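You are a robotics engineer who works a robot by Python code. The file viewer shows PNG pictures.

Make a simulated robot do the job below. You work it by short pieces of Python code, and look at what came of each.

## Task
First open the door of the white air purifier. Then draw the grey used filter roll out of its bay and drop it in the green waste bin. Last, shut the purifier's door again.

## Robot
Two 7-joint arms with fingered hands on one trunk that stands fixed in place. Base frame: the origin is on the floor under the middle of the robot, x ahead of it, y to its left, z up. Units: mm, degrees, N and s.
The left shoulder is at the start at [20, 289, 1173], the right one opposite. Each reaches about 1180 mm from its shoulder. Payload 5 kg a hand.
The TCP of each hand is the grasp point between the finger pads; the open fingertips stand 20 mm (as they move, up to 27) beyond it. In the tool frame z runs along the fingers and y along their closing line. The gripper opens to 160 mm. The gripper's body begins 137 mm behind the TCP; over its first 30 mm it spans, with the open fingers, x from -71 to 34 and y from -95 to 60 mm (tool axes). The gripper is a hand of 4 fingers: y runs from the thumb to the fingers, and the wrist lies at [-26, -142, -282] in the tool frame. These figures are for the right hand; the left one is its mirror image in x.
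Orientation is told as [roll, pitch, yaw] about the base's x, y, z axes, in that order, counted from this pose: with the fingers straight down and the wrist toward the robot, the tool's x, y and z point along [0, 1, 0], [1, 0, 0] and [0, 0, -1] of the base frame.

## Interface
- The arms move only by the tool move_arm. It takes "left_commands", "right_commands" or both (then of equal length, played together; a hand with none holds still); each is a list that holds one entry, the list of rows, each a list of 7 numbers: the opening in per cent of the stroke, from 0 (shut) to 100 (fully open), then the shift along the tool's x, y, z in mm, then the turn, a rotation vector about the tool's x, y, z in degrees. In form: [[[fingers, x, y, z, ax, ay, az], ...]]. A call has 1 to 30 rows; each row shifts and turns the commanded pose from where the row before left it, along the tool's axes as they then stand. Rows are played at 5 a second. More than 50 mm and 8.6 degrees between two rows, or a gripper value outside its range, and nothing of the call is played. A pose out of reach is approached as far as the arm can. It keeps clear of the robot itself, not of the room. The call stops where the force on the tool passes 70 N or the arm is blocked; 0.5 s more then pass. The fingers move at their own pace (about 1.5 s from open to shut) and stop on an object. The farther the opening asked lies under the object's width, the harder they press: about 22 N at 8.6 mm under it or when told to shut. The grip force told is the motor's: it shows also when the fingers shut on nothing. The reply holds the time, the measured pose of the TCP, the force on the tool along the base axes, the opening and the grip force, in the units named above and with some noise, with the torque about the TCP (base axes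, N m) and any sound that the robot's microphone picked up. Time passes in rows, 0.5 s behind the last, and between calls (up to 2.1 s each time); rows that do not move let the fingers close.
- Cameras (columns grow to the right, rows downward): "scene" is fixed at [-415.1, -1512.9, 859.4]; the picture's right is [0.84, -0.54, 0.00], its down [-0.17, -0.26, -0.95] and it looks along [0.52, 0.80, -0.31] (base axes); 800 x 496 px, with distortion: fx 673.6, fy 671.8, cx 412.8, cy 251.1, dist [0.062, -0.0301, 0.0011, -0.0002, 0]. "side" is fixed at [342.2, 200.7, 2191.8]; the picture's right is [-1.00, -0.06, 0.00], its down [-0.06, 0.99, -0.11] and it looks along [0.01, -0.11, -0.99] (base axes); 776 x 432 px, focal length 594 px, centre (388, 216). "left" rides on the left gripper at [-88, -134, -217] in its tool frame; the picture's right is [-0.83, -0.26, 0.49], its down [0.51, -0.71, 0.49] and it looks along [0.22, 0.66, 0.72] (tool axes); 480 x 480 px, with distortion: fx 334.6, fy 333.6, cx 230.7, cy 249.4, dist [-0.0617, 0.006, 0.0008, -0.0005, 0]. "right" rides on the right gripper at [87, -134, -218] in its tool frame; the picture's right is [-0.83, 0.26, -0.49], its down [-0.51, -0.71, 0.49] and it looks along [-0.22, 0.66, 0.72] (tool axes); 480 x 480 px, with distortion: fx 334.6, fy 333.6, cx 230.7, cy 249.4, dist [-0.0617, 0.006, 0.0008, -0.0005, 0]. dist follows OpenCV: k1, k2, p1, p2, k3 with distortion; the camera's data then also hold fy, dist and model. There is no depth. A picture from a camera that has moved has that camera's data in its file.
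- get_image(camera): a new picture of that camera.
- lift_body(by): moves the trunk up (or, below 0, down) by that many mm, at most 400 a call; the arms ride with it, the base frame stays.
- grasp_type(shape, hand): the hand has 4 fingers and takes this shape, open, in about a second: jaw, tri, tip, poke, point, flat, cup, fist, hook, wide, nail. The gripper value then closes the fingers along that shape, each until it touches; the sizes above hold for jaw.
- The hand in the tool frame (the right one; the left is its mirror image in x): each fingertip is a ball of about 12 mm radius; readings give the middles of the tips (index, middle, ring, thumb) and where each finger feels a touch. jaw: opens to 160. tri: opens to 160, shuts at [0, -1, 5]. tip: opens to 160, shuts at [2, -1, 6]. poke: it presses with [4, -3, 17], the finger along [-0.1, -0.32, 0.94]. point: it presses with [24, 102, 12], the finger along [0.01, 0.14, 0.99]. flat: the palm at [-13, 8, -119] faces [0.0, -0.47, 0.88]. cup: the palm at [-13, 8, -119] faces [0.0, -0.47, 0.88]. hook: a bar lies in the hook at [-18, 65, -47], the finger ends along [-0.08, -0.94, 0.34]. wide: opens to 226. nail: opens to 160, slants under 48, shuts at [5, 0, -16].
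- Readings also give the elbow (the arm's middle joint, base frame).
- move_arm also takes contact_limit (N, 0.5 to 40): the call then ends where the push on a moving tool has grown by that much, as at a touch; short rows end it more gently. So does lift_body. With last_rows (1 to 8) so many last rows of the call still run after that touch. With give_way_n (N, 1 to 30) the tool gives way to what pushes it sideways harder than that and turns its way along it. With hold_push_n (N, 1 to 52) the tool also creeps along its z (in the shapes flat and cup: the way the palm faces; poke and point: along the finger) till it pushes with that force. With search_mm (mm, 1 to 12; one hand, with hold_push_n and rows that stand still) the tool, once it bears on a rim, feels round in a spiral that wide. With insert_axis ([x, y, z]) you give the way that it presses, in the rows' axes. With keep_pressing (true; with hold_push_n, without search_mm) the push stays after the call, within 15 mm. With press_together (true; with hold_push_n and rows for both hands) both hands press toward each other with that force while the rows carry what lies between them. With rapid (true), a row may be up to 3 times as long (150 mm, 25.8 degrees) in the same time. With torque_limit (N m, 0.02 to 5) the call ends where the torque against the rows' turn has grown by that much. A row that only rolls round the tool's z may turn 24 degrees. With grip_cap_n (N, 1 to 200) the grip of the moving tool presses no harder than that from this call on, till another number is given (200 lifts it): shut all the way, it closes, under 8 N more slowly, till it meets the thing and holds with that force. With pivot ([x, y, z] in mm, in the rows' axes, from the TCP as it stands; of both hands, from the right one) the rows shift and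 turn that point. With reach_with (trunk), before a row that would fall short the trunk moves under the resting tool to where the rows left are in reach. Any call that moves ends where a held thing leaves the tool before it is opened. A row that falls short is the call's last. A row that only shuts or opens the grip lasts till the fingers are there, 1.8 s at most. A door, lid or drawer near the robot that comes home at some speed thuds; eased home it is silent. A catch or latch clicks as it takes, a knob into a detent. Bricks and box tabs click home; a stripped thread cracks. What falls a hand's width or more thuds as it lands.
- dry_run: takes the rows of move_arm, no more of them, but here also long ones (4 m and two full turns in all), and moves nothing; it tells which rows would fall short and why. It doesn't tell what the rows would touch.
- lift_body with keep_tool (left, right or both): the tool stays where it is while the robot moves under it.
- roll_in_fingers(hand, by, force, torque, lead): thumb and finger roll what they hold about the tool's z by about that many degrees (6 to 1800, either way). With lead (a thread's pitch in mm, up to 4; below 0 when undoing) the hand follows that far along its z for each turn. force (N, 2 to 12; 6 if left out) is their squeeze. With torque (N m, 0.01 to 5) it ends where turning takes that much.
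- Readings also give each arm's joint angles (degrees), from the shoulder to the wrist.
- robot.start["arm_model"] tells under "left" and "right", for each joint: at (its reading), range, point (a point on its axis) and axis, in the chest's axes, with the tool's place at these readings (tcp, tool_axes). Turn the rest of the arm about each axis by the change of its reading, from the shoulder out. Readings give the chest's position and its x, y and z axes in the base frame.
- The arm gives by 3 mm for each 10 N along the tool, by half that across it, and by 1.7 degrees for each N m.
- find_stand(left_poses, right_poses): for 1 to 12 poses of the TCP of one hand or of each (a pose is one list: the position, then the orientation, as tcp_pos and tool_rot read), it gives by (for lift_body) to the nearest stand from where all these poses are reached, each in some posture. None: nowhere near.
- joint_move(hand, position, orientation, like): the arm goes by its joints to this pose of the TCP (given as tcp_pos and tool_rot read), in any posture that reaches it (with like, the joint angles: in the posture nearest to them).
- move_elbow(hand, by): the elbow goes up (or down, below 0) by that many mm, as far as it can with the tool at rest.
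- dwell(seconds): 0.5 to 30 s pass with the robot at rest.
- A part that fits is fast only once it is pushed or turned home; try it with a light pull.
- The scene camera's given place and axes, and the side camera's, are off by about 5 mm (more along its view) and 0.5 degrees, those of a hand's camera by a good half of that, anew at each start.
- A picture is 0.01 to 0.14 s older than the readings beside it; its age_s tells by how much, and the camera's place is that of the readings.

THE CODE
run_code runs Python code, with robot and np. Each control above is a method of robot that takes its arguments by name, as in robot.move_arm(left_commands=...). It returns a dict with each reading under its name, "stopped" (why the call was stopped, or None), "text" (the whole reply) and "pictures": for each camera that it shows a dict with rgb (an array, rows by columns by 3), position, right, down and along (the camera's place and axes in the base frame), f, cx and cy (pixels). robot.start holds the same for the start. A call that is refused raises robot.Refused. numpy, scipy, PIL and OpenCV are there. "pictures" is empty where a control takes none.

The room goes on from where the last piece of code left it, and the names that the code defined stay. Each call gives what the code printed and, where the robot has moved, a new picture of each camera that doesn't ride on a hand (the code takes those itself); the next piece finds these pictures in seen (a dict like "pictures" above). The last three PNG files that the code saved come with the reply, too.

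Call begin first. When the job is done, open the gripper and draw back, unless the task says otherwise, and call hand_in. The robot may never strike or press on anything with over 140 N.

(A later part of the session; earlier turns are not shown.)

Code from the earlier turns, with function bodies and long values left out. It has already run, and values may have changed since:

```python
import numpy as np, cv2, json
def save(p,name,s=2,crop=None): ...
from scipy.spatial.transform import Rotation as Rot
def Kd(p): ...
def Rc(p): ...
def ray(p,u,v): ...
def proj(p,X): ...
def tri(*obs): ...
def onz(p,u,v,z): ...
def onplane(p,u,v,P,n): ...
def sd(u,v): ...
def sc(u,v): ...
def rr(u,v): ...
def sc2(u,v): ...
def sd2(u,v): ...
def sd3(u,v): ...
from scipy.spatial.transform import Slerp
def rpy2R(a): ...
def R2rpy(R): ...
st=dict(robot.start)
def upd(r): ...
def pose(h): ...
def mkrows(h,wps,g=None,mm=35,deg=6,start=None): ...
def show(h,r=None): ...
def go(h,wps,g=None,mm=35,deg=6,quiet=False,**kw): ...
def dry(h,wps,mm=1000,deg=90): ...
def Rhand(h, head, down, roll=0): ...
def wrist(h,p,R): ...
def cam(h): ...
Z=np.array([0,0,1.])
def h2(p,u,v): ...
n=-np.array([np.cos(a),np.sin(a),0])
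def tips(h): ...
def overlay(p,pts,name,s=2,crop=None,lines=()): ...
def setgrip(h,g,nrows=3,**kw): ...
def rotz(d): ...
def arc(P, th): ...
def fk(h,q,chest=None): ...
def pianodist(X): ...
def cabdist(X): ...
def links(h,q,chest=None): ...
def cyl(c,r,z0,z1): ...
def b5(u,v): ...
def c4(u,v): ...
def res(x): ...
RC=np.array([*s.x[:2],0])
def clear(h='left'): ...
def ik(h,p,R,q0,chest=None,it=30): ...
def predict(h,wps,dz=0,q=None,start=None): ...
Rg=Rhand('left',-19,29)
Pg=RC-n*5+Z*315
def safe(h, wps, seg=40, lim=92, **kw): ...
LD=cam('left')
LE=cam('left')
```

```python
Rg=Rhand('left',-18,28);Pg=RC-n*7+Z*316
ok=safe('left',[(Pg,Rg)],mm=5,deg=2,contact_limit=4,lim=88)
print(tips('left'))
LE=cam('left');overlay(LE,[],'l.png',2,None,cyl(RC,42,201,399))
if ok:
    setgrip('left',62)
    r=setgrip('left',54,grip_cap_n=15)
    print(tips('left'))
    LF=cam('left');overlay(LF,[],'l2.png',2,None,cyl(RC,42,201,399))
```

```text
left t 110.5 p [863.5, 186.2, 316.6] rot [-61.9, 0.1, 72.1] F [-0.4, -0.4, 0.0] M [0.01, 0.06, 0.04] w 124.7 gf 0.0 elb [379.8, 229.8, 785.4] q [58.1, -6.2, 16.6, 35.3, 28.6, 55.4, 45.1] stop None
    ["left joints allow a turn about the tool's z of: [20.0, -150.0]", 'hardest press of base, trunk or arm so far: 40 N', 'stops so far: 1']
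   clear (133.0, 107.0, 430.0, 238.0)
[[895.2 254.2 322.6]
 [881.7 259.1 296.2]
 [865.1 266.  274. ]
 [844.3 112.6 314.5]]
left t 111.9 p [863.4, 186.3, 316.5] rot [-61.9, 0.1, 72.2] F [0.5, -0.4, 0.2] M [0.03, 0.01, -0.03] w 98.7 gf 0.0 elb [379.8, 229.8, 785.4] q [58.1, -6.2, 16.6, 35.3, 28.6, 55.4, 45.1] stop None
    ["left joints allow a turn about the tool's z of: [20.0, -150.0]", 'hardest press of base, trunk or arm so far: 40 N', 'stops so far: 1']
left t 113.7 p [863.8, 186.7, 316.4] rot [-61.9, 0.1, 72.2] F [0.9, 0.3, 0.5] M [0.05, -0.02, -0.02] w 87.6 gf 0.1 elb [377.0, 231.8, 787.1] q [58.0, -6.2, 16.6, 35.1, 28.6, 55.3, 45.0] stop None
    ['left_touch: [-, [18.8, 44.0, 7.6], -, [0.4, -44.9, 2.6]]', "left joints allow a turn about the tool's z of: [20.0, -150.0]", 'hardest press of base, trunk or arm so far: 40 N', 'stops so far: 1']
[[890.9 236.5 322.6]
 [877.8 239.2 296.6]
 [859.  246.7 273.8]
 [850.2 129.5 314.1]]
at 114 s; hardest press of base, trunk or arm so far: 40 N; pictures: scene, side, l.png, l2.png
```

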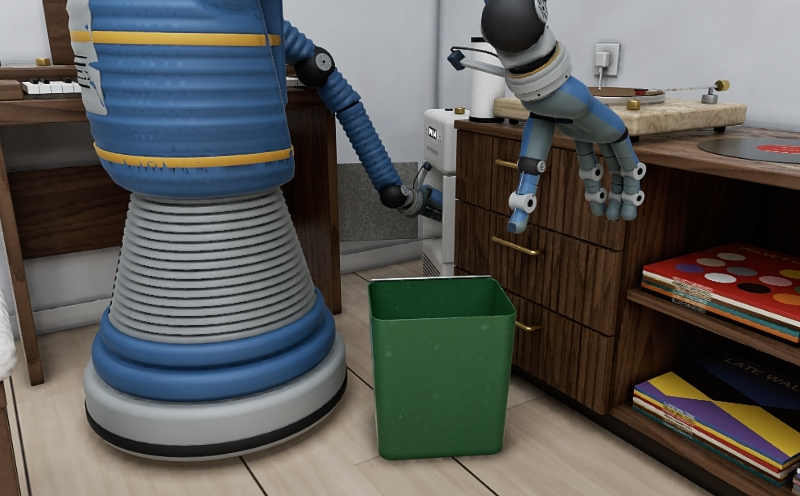

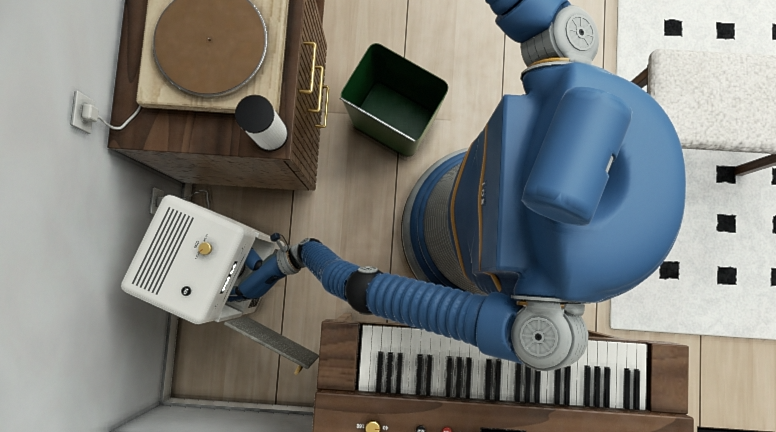

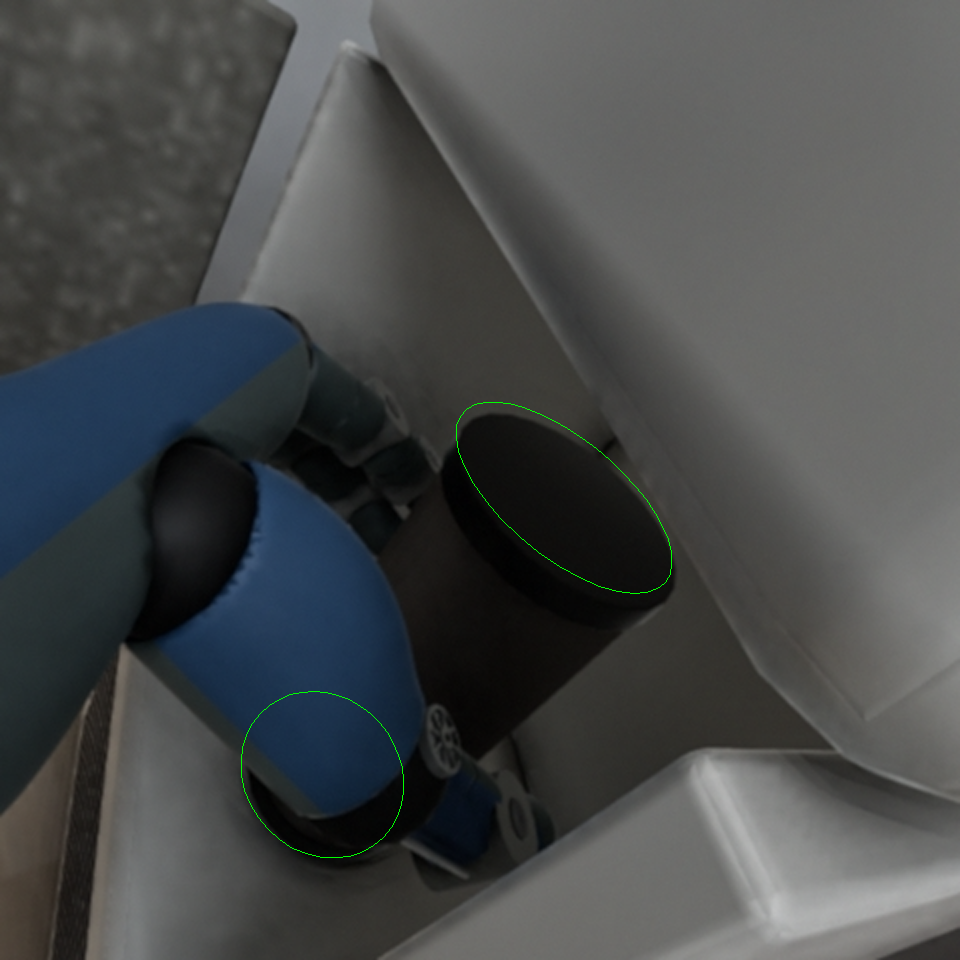

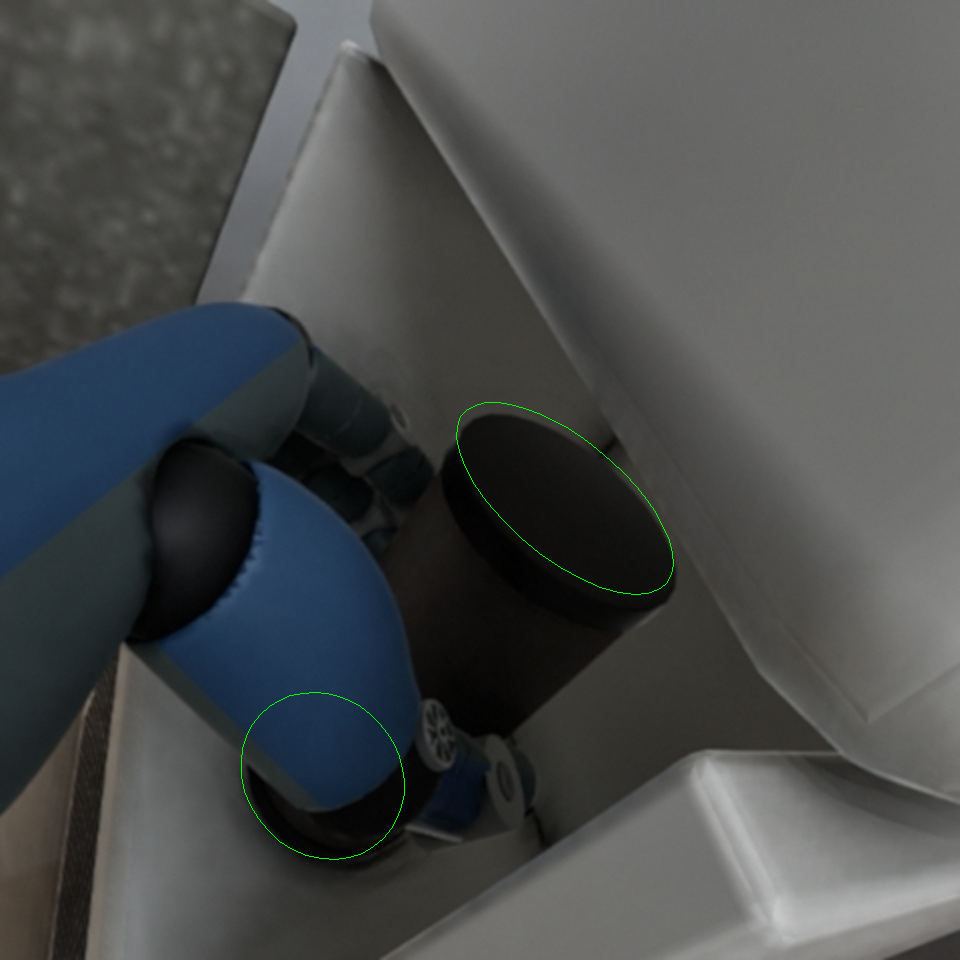

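```python
r=setgrip('left',40,nrows=4,grip_cap_n=15)
print(st['left_fingertips'],st.get('left_mean force'))
p,R=pose('left')
go('left',[(p+Z*12+n*4,R)],mm=3,contact_limit=12)
r=upd(robot.dwell(seconds=0.6));print(st['left_mean force'],st['left_touch'])
LF=cam('left');overlay(LF,[],'l.png',2,None,cyl(RC+n*4,42,213,411))
```

```text
left t 115.5 p [862.7, 185.7, 315.9] rot [-61.8, -0.1, 71.9] F [-0.1, 1.1, -0.3] M [0.02, -0.01, -0.01] w 81.5 gf 14.9 elb [379.3, 230.8, 785.5] q [58.2, -6.2, 16.6, 35.6, 28.6, 55.5, 45.1] stop None
    ['left_touch: [[-10.0, 43.1, 3.9], [19.2, 44.5, 7.0], [46.5, 41.2, 4.1], [-0.6, -44.4, 2.6]]', "left joints allow a turn about the tool's z of: [20.0, -150.0]", 'hardest press of base, trunk or arm so far: 40 N', 'stops so far: 1']
[[-10.9, 51.6, 6.1], [19.8, 54.2, 5.6], [48.2, 50.4, 0.0], [-0.5, -55.1, 5.0]] [0.02, 0.1, 0.19]
left t 116.9 p [859.5, 188.9, 328.4] rot [-61.8, 0.0, 72.0] F [-0.4, 0.3, -0.8] M [0.0, 0.04, 0.02] w 81.5 gf 15.0 elb [394.0, 238.3, 806.8] q [61.4, -5.5, 16.6, 41.5, 28.2, 57.9, 46.7] stop None
    ['left_touch: [[-9.8, 42.8, 3.9], [18.6, 44.4, 7.5], [46.1, 41.1, 4.1], [1.4, -44.6, 3.4]]', "left joints allow a turn about the tool's z of: [30.0, -170.0]", 'hardest press of base, trunk or arm so far: 40 N', 'stops so far: 1']
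[-0.11, 0.04, -1.95] [[-9.8, 43.4, 3.9], [19.1, 44.0, 6.4], [46.5, 41.2, 4.3], [1.7, -44.0, 3.6]]
at 118 s; hardest press of base, trunk or arm so far: 40 N; pictures: scene, side, l.png
```

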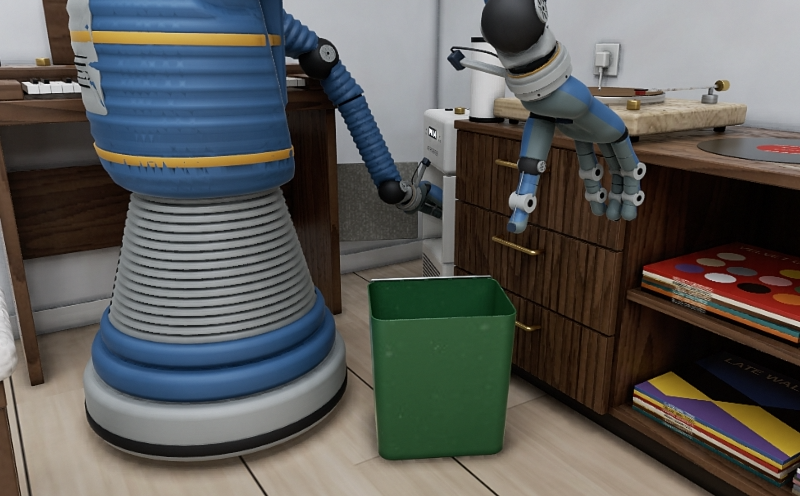

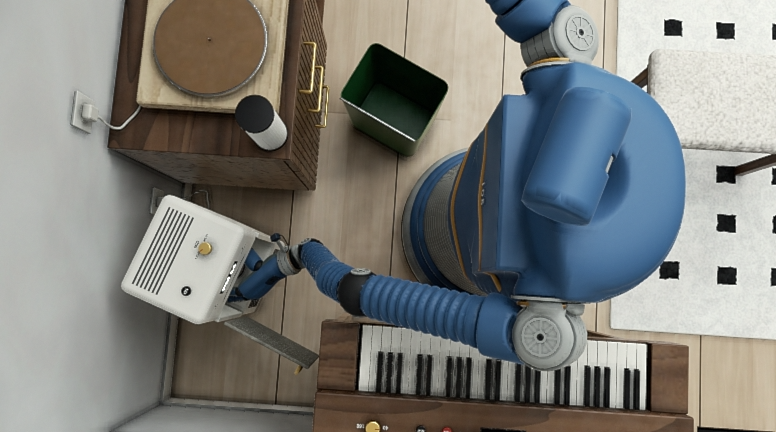

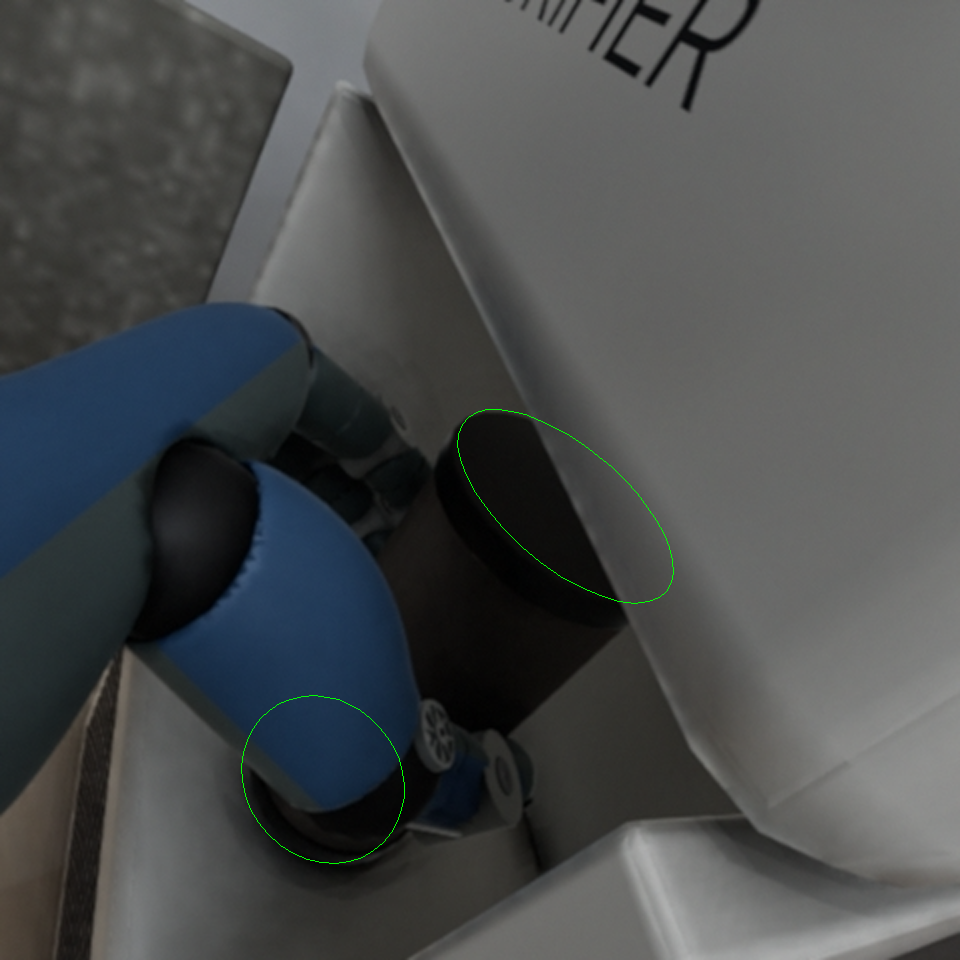

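```python
ok=safe('left',[((790,203,332),Rhand('left',-15,28)),((740,206,336),Rhand('left',-11,28)),((695,198,340),Rhand('left',-8,28)),((655,160,360),Rhand('left',-8,28))],seg=35,mm=5,deg=2,contact_limit=6,lim=90)
LG=cam('left');save(LG,'l.png')
```

```text
left t 122.8 p [791.4, 204.0, 333.1] rot [-62.2, 0.1, 75.3] F [-0.1, -0.1, -2.8] M [0.01, 0.01, 0.01] w 81.0 gf 14.9 elb [412.7, 249.4, 833.4] q [65.7, -3.9, 17.2, 58.4, 27.9, 70.0, 53.3] stop None
    ['left_touch: [[-9.3, 43.2, 5.1], [18.9, 43.7, 6.9], [45.9, 41.0, 4.3], [0.9, -44.2, 2.5]]', "left joints allow a turn about the tool's z of: [270.0, -110.0]", 'hardest press of base, trunk or arm so far: 40 N', 'stops so far: 1']
   clear (166.0, 106.0, 443.0, 263.0)
left t 126.5 p [739.3, 205.8, 334.7] rot [-62.5, 0.0, 79.3] F [-0.7, 0.3, -2.6] M [0.0, -0.03, 0.03] w 81.0 gf 15.3 elb [415.2, 248.0, 837.6] q [66.1, -4.0, 18.8, 65.4, 30.4, 77.9, 55.9] stop None
    ['left_touch: [[-10.1, 43.1, 4.5], [19.2, 44.5, 6.9], [45.9, 41.1, 4.3], [1.5, -44.0, 3.1]]', "left joints allow a turn about the tool's z of: [270.0, -360.0]", 'hardest press of base, trunk or arm so far: 40 N', 'stops so far: 1']
   clear (169.0, 113.0, 443.0, 274.0)
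left t 129.6 p [694.2, 200.2, 342.0] rot [-61.7, 0.1, 81.8] F [-0.2, 0.7, -2.0] M [0.03, -0.01, 0.04] w 81.0 gf 15.0 elb [414.3, 240.0, 841.8] q [67.0, -5.0, 19.6, 71.9, 33.5, 83.6, 58.4] stop None
    ['left_touch: [[-9.3, 43.6, 4.8], [18.6, 44.1, 6.7], [46.0, 41.4, 4.2], [1.4, -43.2, 2.9]]', "left joints allow a turn about the tool's z of: [270.0, -360.0]", 'hardest press of base, trunk or arm so far: 40 N', 'stops so far: 1']
   clear (179.0, 127.0, 438.0, 287.0)
left t 133.0 p [654.6, 162.1, 362.2] rot [-62.0, 0.3, 82.4] F [0.9, -0.3, -2.6] M [0.01, 0.0, 0.0] w 81.0 gf 14.9 elb [418.9, 219.8, 852.6] q [68.0, -7.3, 21.8, 77.9, 35.6, 90.2, 60.0] stop None
    ['left_touch: [[-10.3, 42.5, 5.3], [18.7, 44.1, 6.6], [46.1, 40.5, 4.7], [1.2, -43.8, 3.6]]', "left joints allow a turn about the tool's z of: [260.0, -320.0]", 'hardest press of base, trunk or arm so far: 40 N', 'stops so far: 1']
   clear (196.0, 155.0, 427.0, 295.0)
at 133 s; hardest press of base, trunk or arm so far: 40 N; pictures: scene, side, l.png
```

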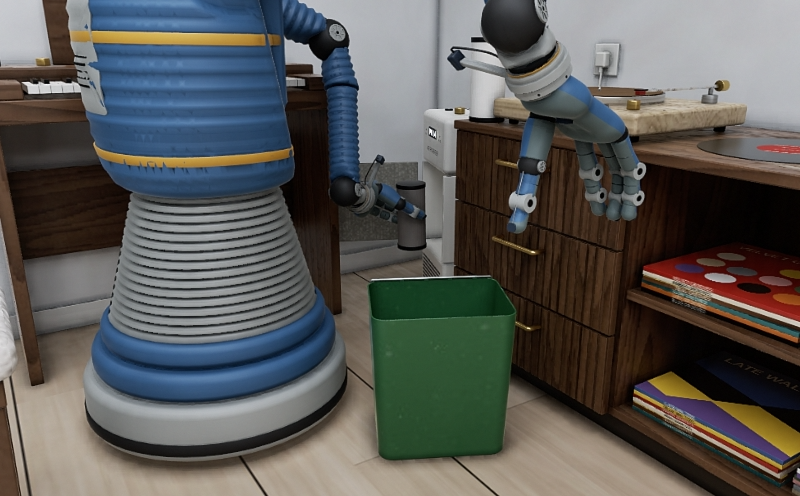

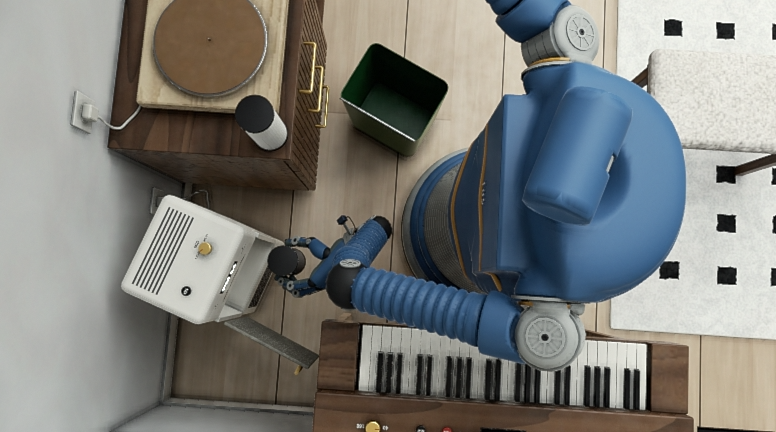

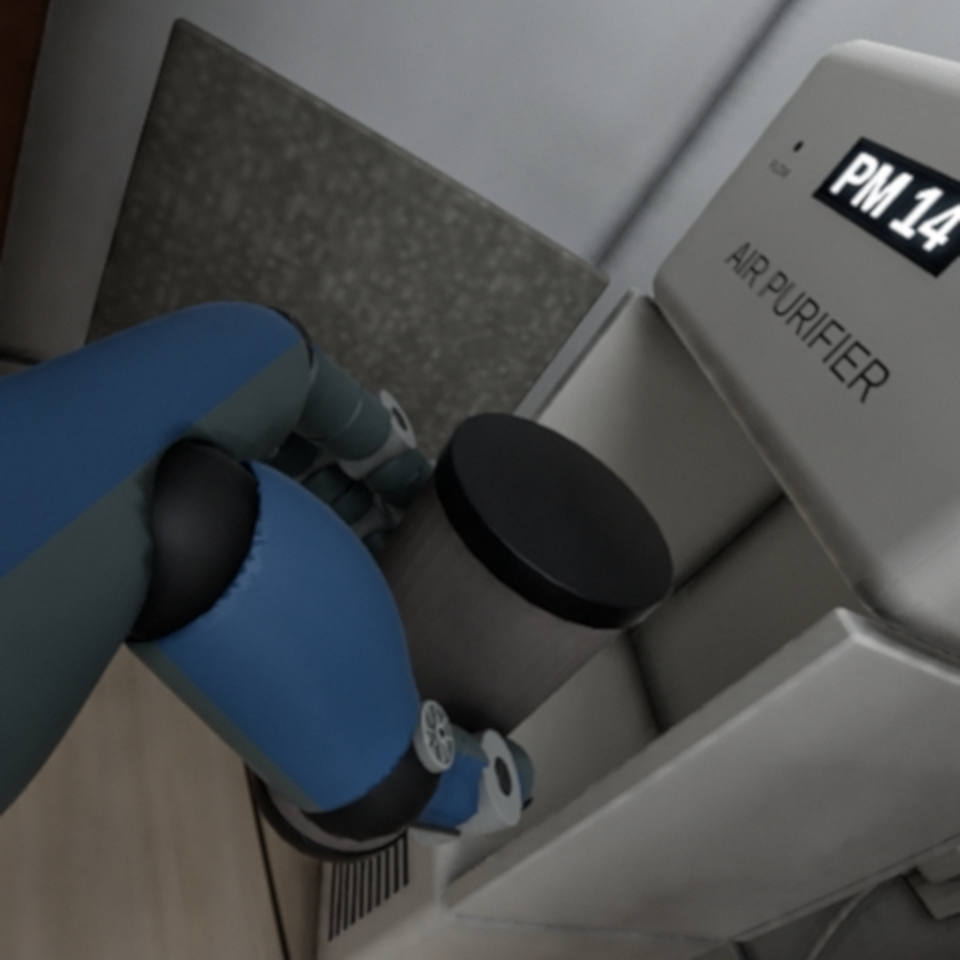

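```python
S1=seen['side']
cs=[onz(S1,u,v,324) for u,v in [(340,97),(373,42),(449,83),(417,141)]]
print(np.array(cs),np.mean(cs,0))
BC=np.array([366,-404,0.])
path=[((640,150,480),Rhand('left',-15,30)),((590,60,485),Rhand('left',-48,32)),((530,-30,485),Rhand('left',-72,32)),((475,-120,485),Rhand('left',-95,32)),((435,-230,485),Rhand('left',-112,32)),((368,-404,480),Rhand('left',-122,30)),((368,-404,410),Rhand('left',-122,30))]
predict('left',path)
dry('left',path)
```

```text
[[ 532.8 -378.7  324. ]
 [ 437.8 -569.7  324. ]
 [ 183.  -446.6  324. ]
 [ 276.1 -248.7  324. ]] [ 357.4 -410.9  324. ]
[640 150 480] err 0.0 clear [207. 157. 433. 295.] elb [454. 230. 971.] wr [355.  79. 598.] q [ 84.  -5.  23. 101.  34.  93.  61.]
[590  60 485] err 0.0 clear [302. 151. 485. 331.] elb [ 453.  195. 1000.] wr [315. 153. 612.] q [ 88. -11.  10. 111.   8.  89.  62.]
[530 -30 485] err 0.0 clear [339. 144. 467. 369.] elb [ 442.  149. 1007.] wr [316. 167. 612.] q [ 89. -17.   3. 111. -11.  86.  62.]
[ 475 -120  485] err 0.0 clear [358. 145. 459. 336.] elb [ 424.   99. 1018.] wr [355. 145. 612.] q [ 90. -24.  -1. 106. -27.  80.  63.]
[ 435 -230  485] err 0.0 clear [365. 177. 458. 268.] elb [ 396.   44. 1026.] wr [398.  58. 612.] q [ 92. -32.  -1.  97. -37.  70.  67.]
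[ 368 -404  480] err 0.0 clear [365. 277. 451. 235.] elb [ 342.  -22. 1001.] wr [ 384. -110.  598.] q [ 88. -43.   4.  80. -39.  57.  72.]
[ 368 -404  410] err 0.3 clear [347. 380. 403. 237.] elb [338.  -4. 926.] wr [ 383. -110.  528.] q [ 75. -40.  -2.  69. -43.  54.  72.]
every row is in reach
left fingertips at the last pose, as now bent (base frame): [[405.0, -441.0, 415.0], [415.0, -429.0, 388.0], [422.0, -411.0, 367.0], [318.0, -378.0, 406.0]]
at 133 s; hardest press of base, trunk or arm so far: 40 N; pictures: scene, side
```

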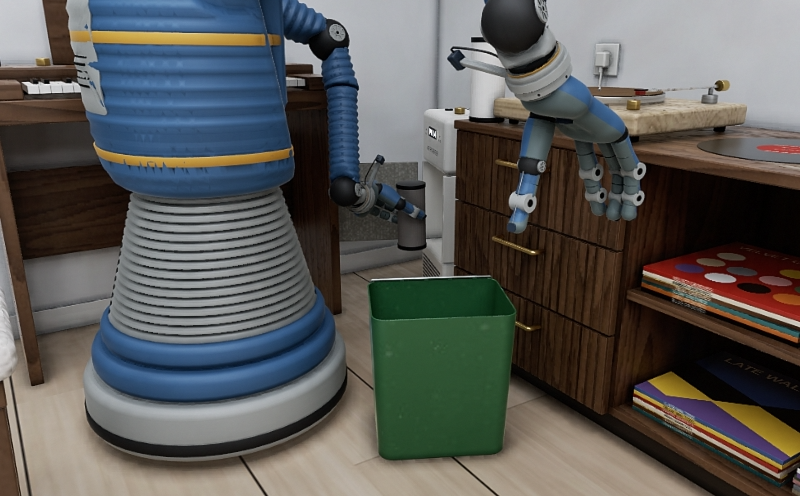

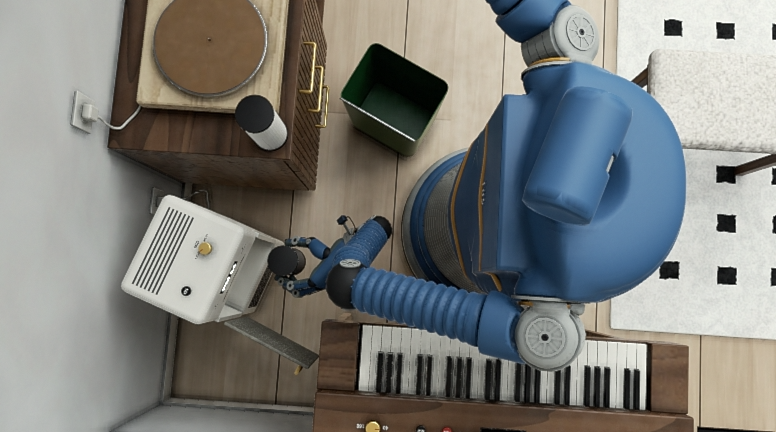

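```python
ok=safe('left',path[:3],seg=50,mm=12,deg=3,lim=95)
LG=cam('left');save(LG,'l.png')
```

```text
left t 137.2 p [639.0, 151.2, 481.7] rot [-59.9, 0.0, 75.0] F [0.5, -0.2, -1.4] M [0.0, -0.02, 0.0] w 81.1 gf 15.3 elb [457.6, 238.3, 971.2] q [84.1, -4.9, 23.2, 102.7, 34.0, 94.8, 60.9] stop None
    ['left_touch: [[-8.5, 42.9, 4.5], [19.5, 43.6, 7.1], [45.0, 41.2, 3.8], [1.3, -45.4, 4.3]]', "left joints allow a turn about the tool's z of: [90.0, -360.0]", 'hardest press of base, trunk or arm so far: 40 N', 'stops so far: 1']
   clear (299.0, 186.0, 489.0, 322.0)
left t 141.1 p [591.4, 61.2, 485.8] rot [-58.5, -0.2, 41.8] F [-0.5, 0.2, -2.0] M [0.0, -0.02, 0.0] w 81.2 gf 15.1 elb [456.0, 207.4, 994.8] q [87.6, -9.6, 10.3, 111.5, 6.6, 90.4, 61.0] stop None
    ['left_touch: [[-8.9, 42.5, 5.2], [19.6, 43.6, 7.3], [46.3, 39.9, 4.2], [0.9, -45.4, 3.7]]', "left joints allow a turn about the tool's z of: [260.0, -360.0]", 'hardest press of base, trunk or arm so far: 40 N', 'stops so far: 1']
   clear (332.0, 147.0, 488.0, 378.0)
left t 145.0 p [529.9, -28.6, 484.5] rot [-58.0, -0.1, 17.8] F [-0.1, -0.1, -2.0] M [-0.06, -0.01, -0.01] w 81.2 gf 15.5 elb [456.0, 207.9, 998.2] q [87.7, -9.7, 8.5, 112.0, -15.1, 85.8, 53.1] stop None
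    ['left_touch: [[-9.1, 42.8, 5.3], [19.1, 43.8, 7.3], [45.4, 40.1, 3.9], [1.4, -45.1, 4.1]]', "left joints allow a turn about the tool's z of: [260.0, -260.0]", 'hardest press of base, trunk or arm so far: 40 N', 'stops so far: 1']
   clear (334.0, 138.0, 489.0, 384.0)
at 145 s; hardest press of base, trunk or arm so far: 40 N; pictures: scene, side, l.png
```

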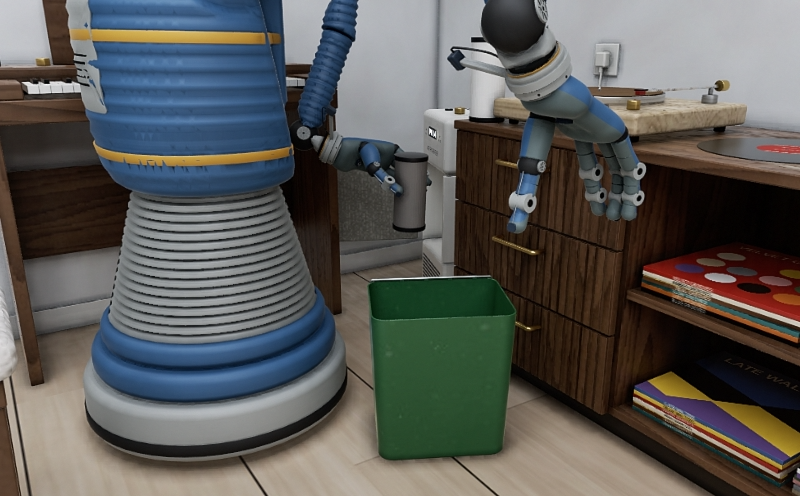

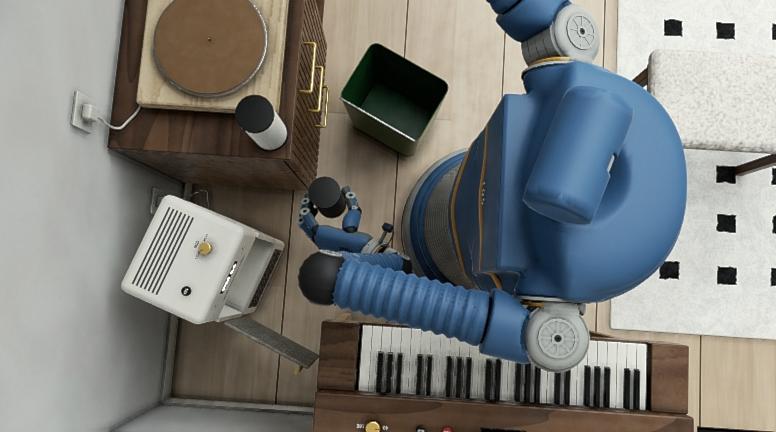

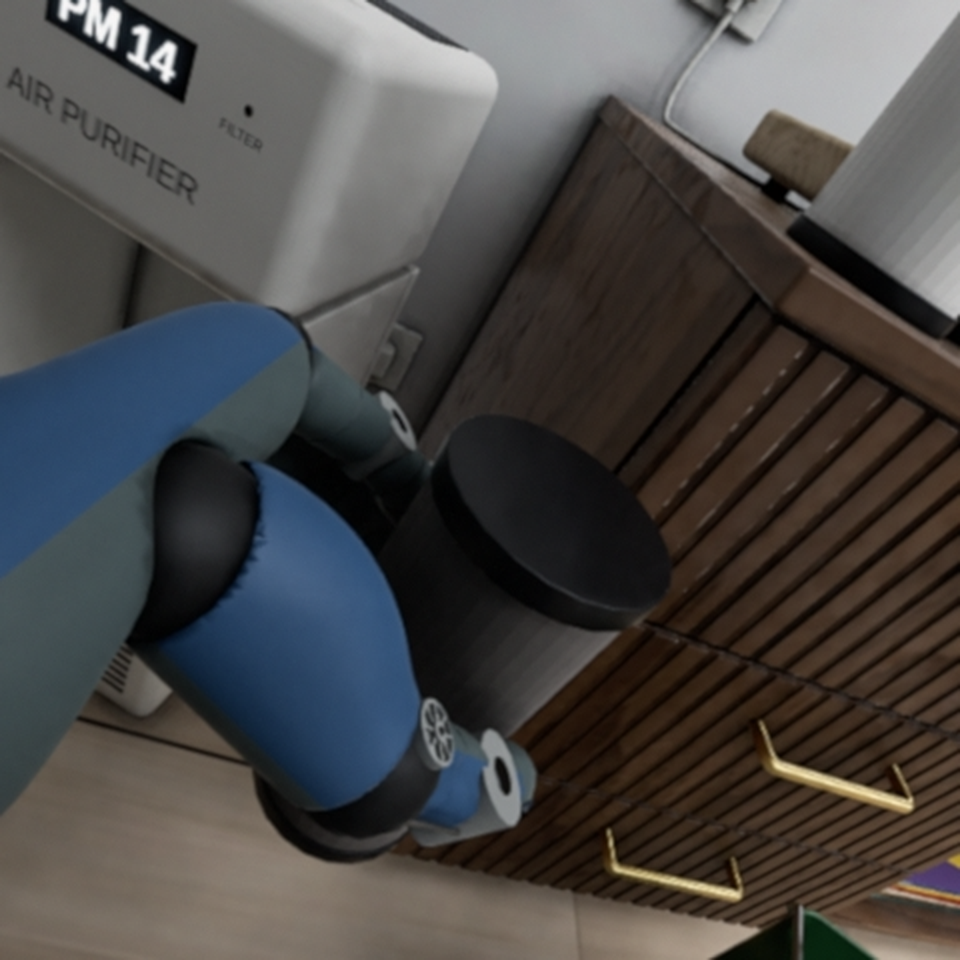

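```python
ok=safe('left',[path[3],path[4],((360,-408,480),Rhand('left',-122,30))],seg=50,mm=12,deg=3,lim=95)
LG=cam('left');overlay(LG,[[360,-404,324]],'l.png',2,None,[np.array(cs+[cs[0]])])
```

```text
left t 148.9 p [474.4, -121.4, 483.3] rot [-57.9, 0.0, -4.9] F [0.0, -0.5, -1.4] M [-0.02, -0.02, 0.02] w 81.1 gf 15.4 elb [462.3, 214.1, 1005.1] q [90.2, -8.9, 12.1, 108.7, -34.0, 72.2, 46.7] stop None
    ['left_touch: [[-9.7, 42.5, 4.6], [18.4, 44.6, 6.2], [45.9, 40.4, 4.1], [1.0, -45.7, 4.0]]', "left joints allow a turn about the tool's z of: [310.0, -240.0]", 'hardest press of base, trunk or arm so far: 40 N', 'stops so far: 1']
   clear (339.0, 157.0, 496.0, 353.0)
left t 153.2 p [435.0, -229.0, 487.1] rot [-58.1, 0.2, -22.3] F [0.6, 0.5, -1.8] M [0.02, 0.05, -0.02] w 81.2 gf 14.9 elb [459.2, 199.3, 1002.4] q [88.0, -9.7, 20.6, 98.1, -47.7, 54.0, 45.9] stop None
    ['left_touch: [[-8.8, 43.7, 5.1], [19.9, 44.3, 6.2], [44.7, 39.9, 4.0], [-0.3, -45.2, 3.9]]', "left joints allow a turn about the tool's z of: [230.0, -210.0]", 'hardest press of base, trunk or arm so far: 40 N', 'stops so far: 1']
   clear (338.0, 217.0, 486.0, 276.0)
left t 159.3 p [360.0, -406.7, 480.3] rot [-60.1, -0.1, -32.0] F [0.6, -0.5, -2.5] M [0.02, 0.01, 0.03] w 80.9 gf 15.2 elb [428.7, 163.6, 906.1] q [74.7, -13.2, 40.3, 82.4, -50.9, 32.1, 33.9] stop None
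    ['left_touch: [[-9.5, 43.2, 4.9], [18.9, 44.0, 7.0], [44.8, 40.3, 4.2], [0.1, -44.8, 3.6]]', "left joints allow a turn about the tool's z of: [70.0, -40.0]", 'hardest press of base, trunk or arm so far: 40 N', 'stops so far: 1']
   clear (270.0, 262.0, 412.0, 234.0)
at 159 s; hardest press of base, trunk or arm so far: 40 N; pictures: scene, side, l.png
```

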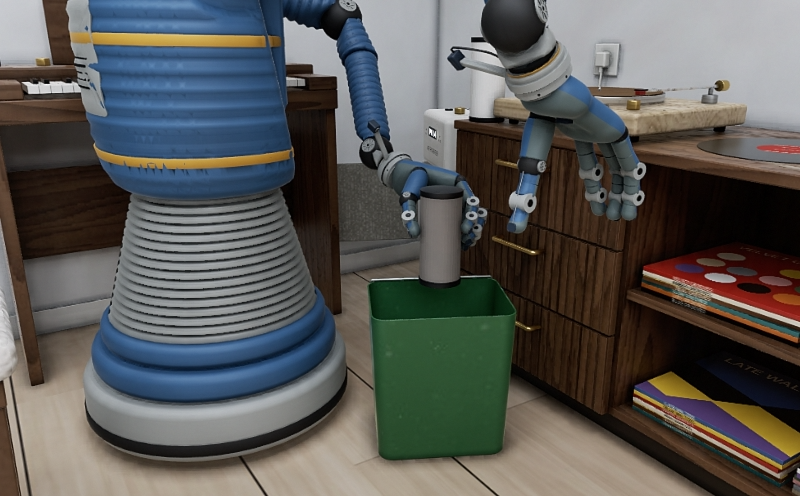

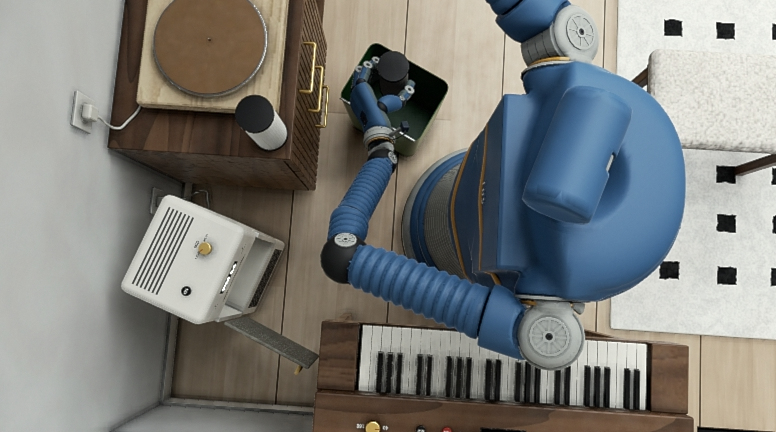

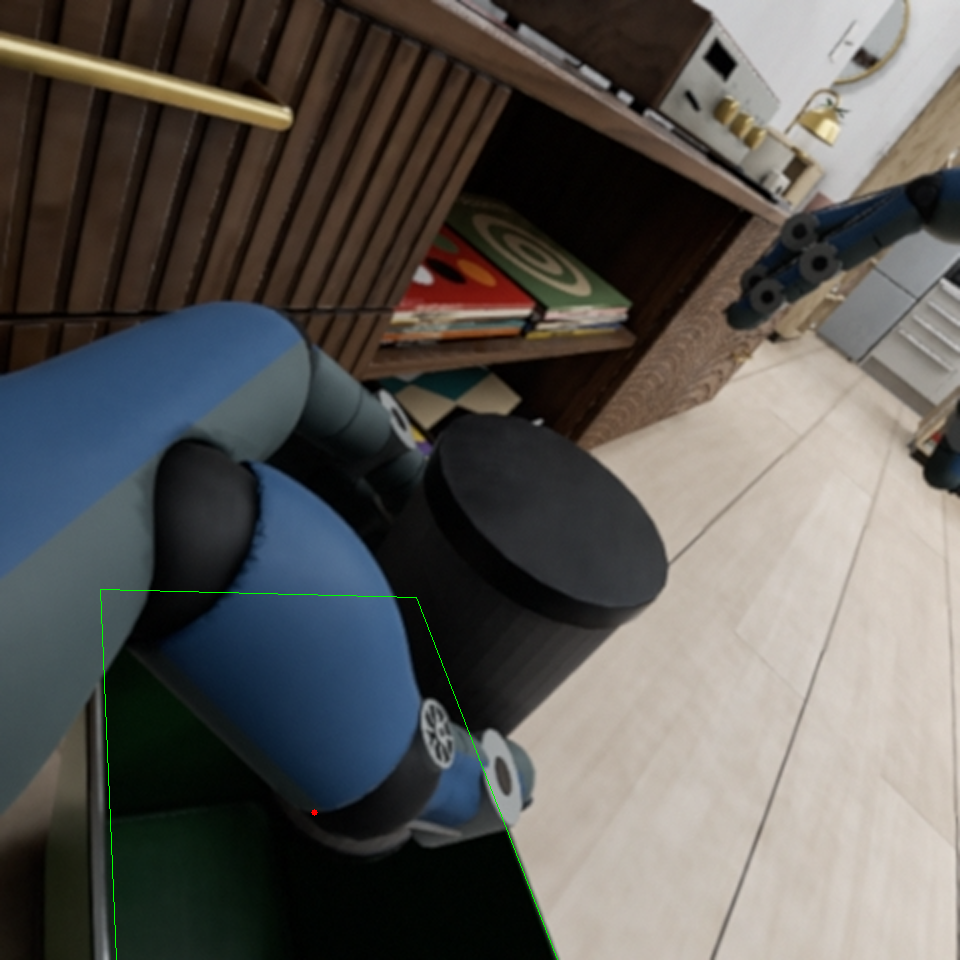

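```python
ok=safe('left',[((360,-410,372),Rhand('left',-120,35))],seg=55,mm=5,deg=2,lim=95,contact_limit=4)
CB=robot.get_image(camera='scene')['pictures']['scene'];save(CB,'c.png',3,(330,160,560,400))
if ok:
    r=setgrip('left',78,nrows=5)
    r=upd(robot.dwell(seconds=1.0));show('left',r);print(st['left_mean force'])
```

```text
left t 165.0 p [358.8, -412.3, 371.7] rot [-54.8, 0.0, -30.1] F [0.2, 0.1, -2.5] M [-0.03, 0.0, 0.03] w 80.9 gf 15.1 elb [380.0, 162.9, 816.3] q [60.4, -13.4, 42.7, 67.6, -53.2, 26.0, 25.3] stop None
    ['left_touch: [[-9.6, 42.6, 5.4], [19.3, 44.5, 7.0], [46.3, 39.7, 4.7], [1.0, -44.4, 4.7]]', "left joints allow a turn about the tool's z of: [40.0, -100.0]", 'hardest press of base, trunk or arm so far: 40 N', 'stops so far: 1']
   clear (202.0, 196.0, 388.0, 255.0)
left t 167.2 p [358.6, -412.1, 371.7] rot [-54.7, -0.1, -30.1] F [0.1, -0.5, 0.1] M [0.01, 0.02, -0.03] w 124.2 gf 0.0 elb [380.0, 162.9, 816.3] q [60.5, -13.5, 42.6, 67.7, -52.8, 26.1, 25.1] stop None
    ["left joints allow a turn about the tool's z of: [40.0, -100.0]", 'heard: thud', 'hardest press of base, trunk or arm so far: 40 N', 'stops so far: 1']
left t 168.2 p [358.7, -412.1, 371.7] rot [-54.7, -0.1, -30.1] F [0.4, -0.8, 0.2] M [-0.05, 0.0, 0.01] w 124.2 gf 0.0 elb [380.0, 162.9, 816.3] q [60.5, -13.5, 42.6, 67.7, -52.8, 26.1, 25.1] stop None
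    ['hardest press of base, trunk or arm so far: 40 N', 'stops so far: 1']
[-0.22, -0.05, 0.02]
at 168 s; hardest press of base, trunk or arm so far: 40 N; pictures: scene, side, c.png
```

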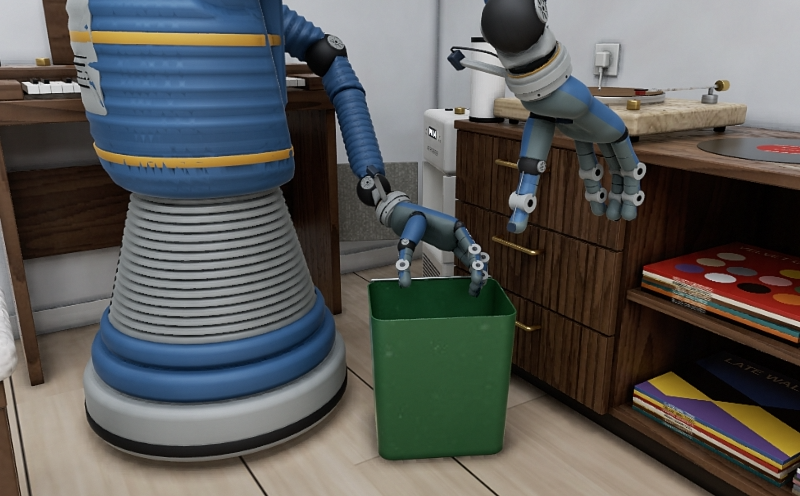

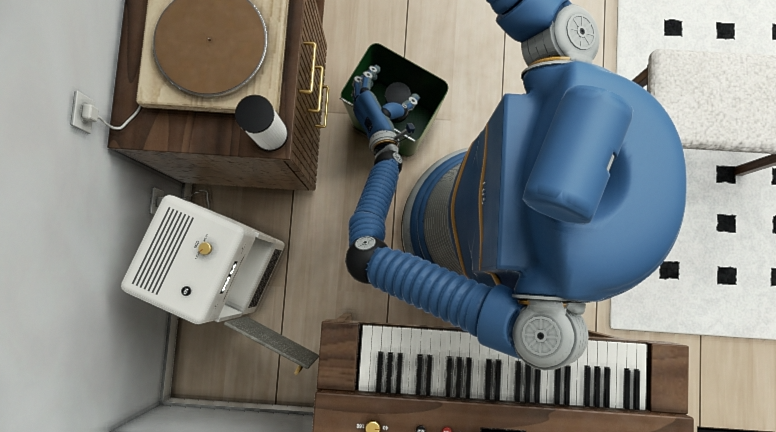

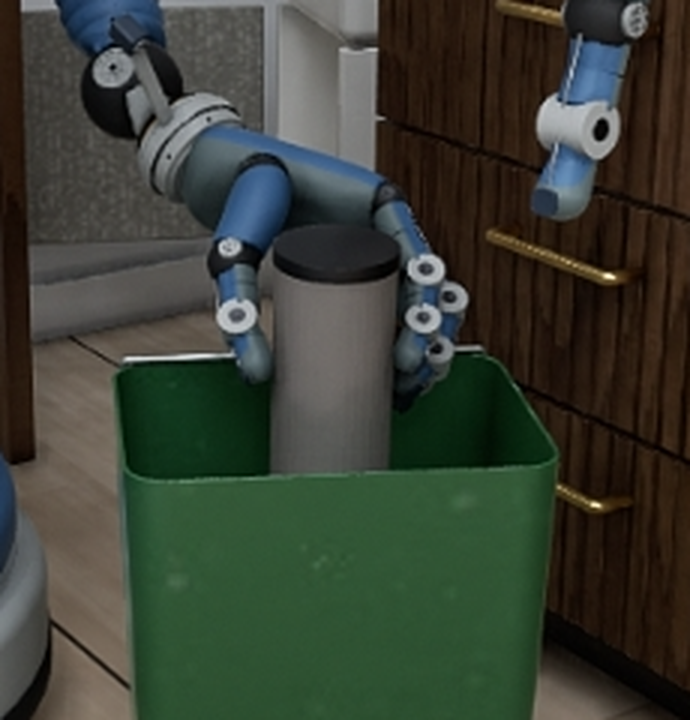

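```python
ok=safe('left',[((362,-400,480),Rhand('left',-120,35))],seg=60,mm=15,deg=3)
setgrip('left',10)
r=upd(robot.lift_body(by=125));show('left',r);print(clear())
back=[((435,-230,600),Rhand('left',-110,40)),((465,-110,590),Rhand('left',-92,45)),((505,0,580),Rhand('left',-62,52)),((580,130,560),Rhand('left',-20,60)),((660,270,540),Rhand('left',8,66))]
predict('left',back+[((715,470,530),Rhand('left',10,68)),((715,470,435),Rhand('left',10,68))])
S1=seen['side']
print(onz(S1,225,322,465),onz(S1,319,356,465))
save(S1,'s.png',6,(190,280,350,400))
```

```text
left t 171.0 p [362.3, -400.2, 480.3] rot [-55.0, 0.0, -29.8] F [-0.7, -1.3, 0.3] M [0.08, -0.04, -0.02] w 124.2 gf 0.0 elb [434.6, 168.6, 917.8] q [75.7, -12.3, 42.5, 86.4, -36.4, 32.3, 17.6] stop None
    ["left joints allow a turn about the tool's z of: [90.0, -130.0]", 'hardest press of base, trunk or arm so far: 40 N', 'stops so far: 1']
   clear (275.0, 267.0, 420.0, 247.0)
left t 173.6 p [362.1, -400.3, 480.4] rot [-55.2, -0.1, -30.0] F [0.0, 0.3, -0.5] M [0.01, 0.01, -0.02] w 17.2 gf 0.2 elb [433.5, 171.9, 914.7] q [75.5, -12.1, 42.6, 86.3, -36.9, 32.1, 17.8] stop None
    ["left joints allow a turn about the tool's z of: [90.0, -130.0]", 'hardest press of base, trunk or arm so far: 40 N', 'stops so far: 1']
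left t 175.7 p [360.7, -400.7, 603.6] rot [-55.1, 0.0, -30.1] F [-0.4, 0.2, 0.5] M [0.0, 0.0, 0.04] w 16.9 gf 0.1 elb [431.1, 174.0, 1037.3] q [75.4, -12.2, 42.6, 86.2, -36.8, 32.1, 17.7] stop None
    ['hardest press of base, trunk or arm so far: 40 N', 'stops so far: 1']
(385.0, 351.0, 505.0, 279.0)
[ 435 -230  600] err 0.0 clear [382. 263. 517. 272.] elb [ 458.  282. 1086.] wr [381.  38. 761.] q [ 82.   3.  37. 101. -35.  41.  15.]
[ 465 -110  590] err 0.0 clear [405. 211. 607. 309.] elb [ 456.  337. 1096.] wr [330. 113. 771.] q [ 83.   9.  32. 112. -22.  59.   9.]
[505   0 580] err 0.0 clear [386. 211. 645. 388.] elb [ 448.  359. 1071.] wr [288. 105. 786.] q [ 80.  13.  36. 118.   1.  81.   8.]
[580 130 560] err 0.0 clear [355. 223. 643. 318.] elb [ 435.  378. 1040.] wr [377.  52. 791.] q [ 75.  16.  51. 106.  32.  94.  13.]
[660 270 540] err 0.0 clear [353. 204. 650. 261.] elb [ 424.  417. 1038.] wr [542. 110. 787.] q [74. 21. 60. 87. 50. 91.  8.]
[715 470 530] err 0.0 clear [358. 144. 692. 282.] elb [ 386.  512. 1062.] wr [612. 307. 782.] q [76. 35. 57. 78. 49. 76. -6.]
[715 470 435] err 0.2 clear [311.  94. 703. 410.] elb [386. 466. 996.] wr [611. 307. 687.] q [66. 28. 57. 63. 48. 69. -6.]
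[802.2 347.5 465. ] [525.8 426.8 465. ]
at 176 s; hardest press of base, trunk or arm so far: 40 N; pictures: scene, side, s.png
```

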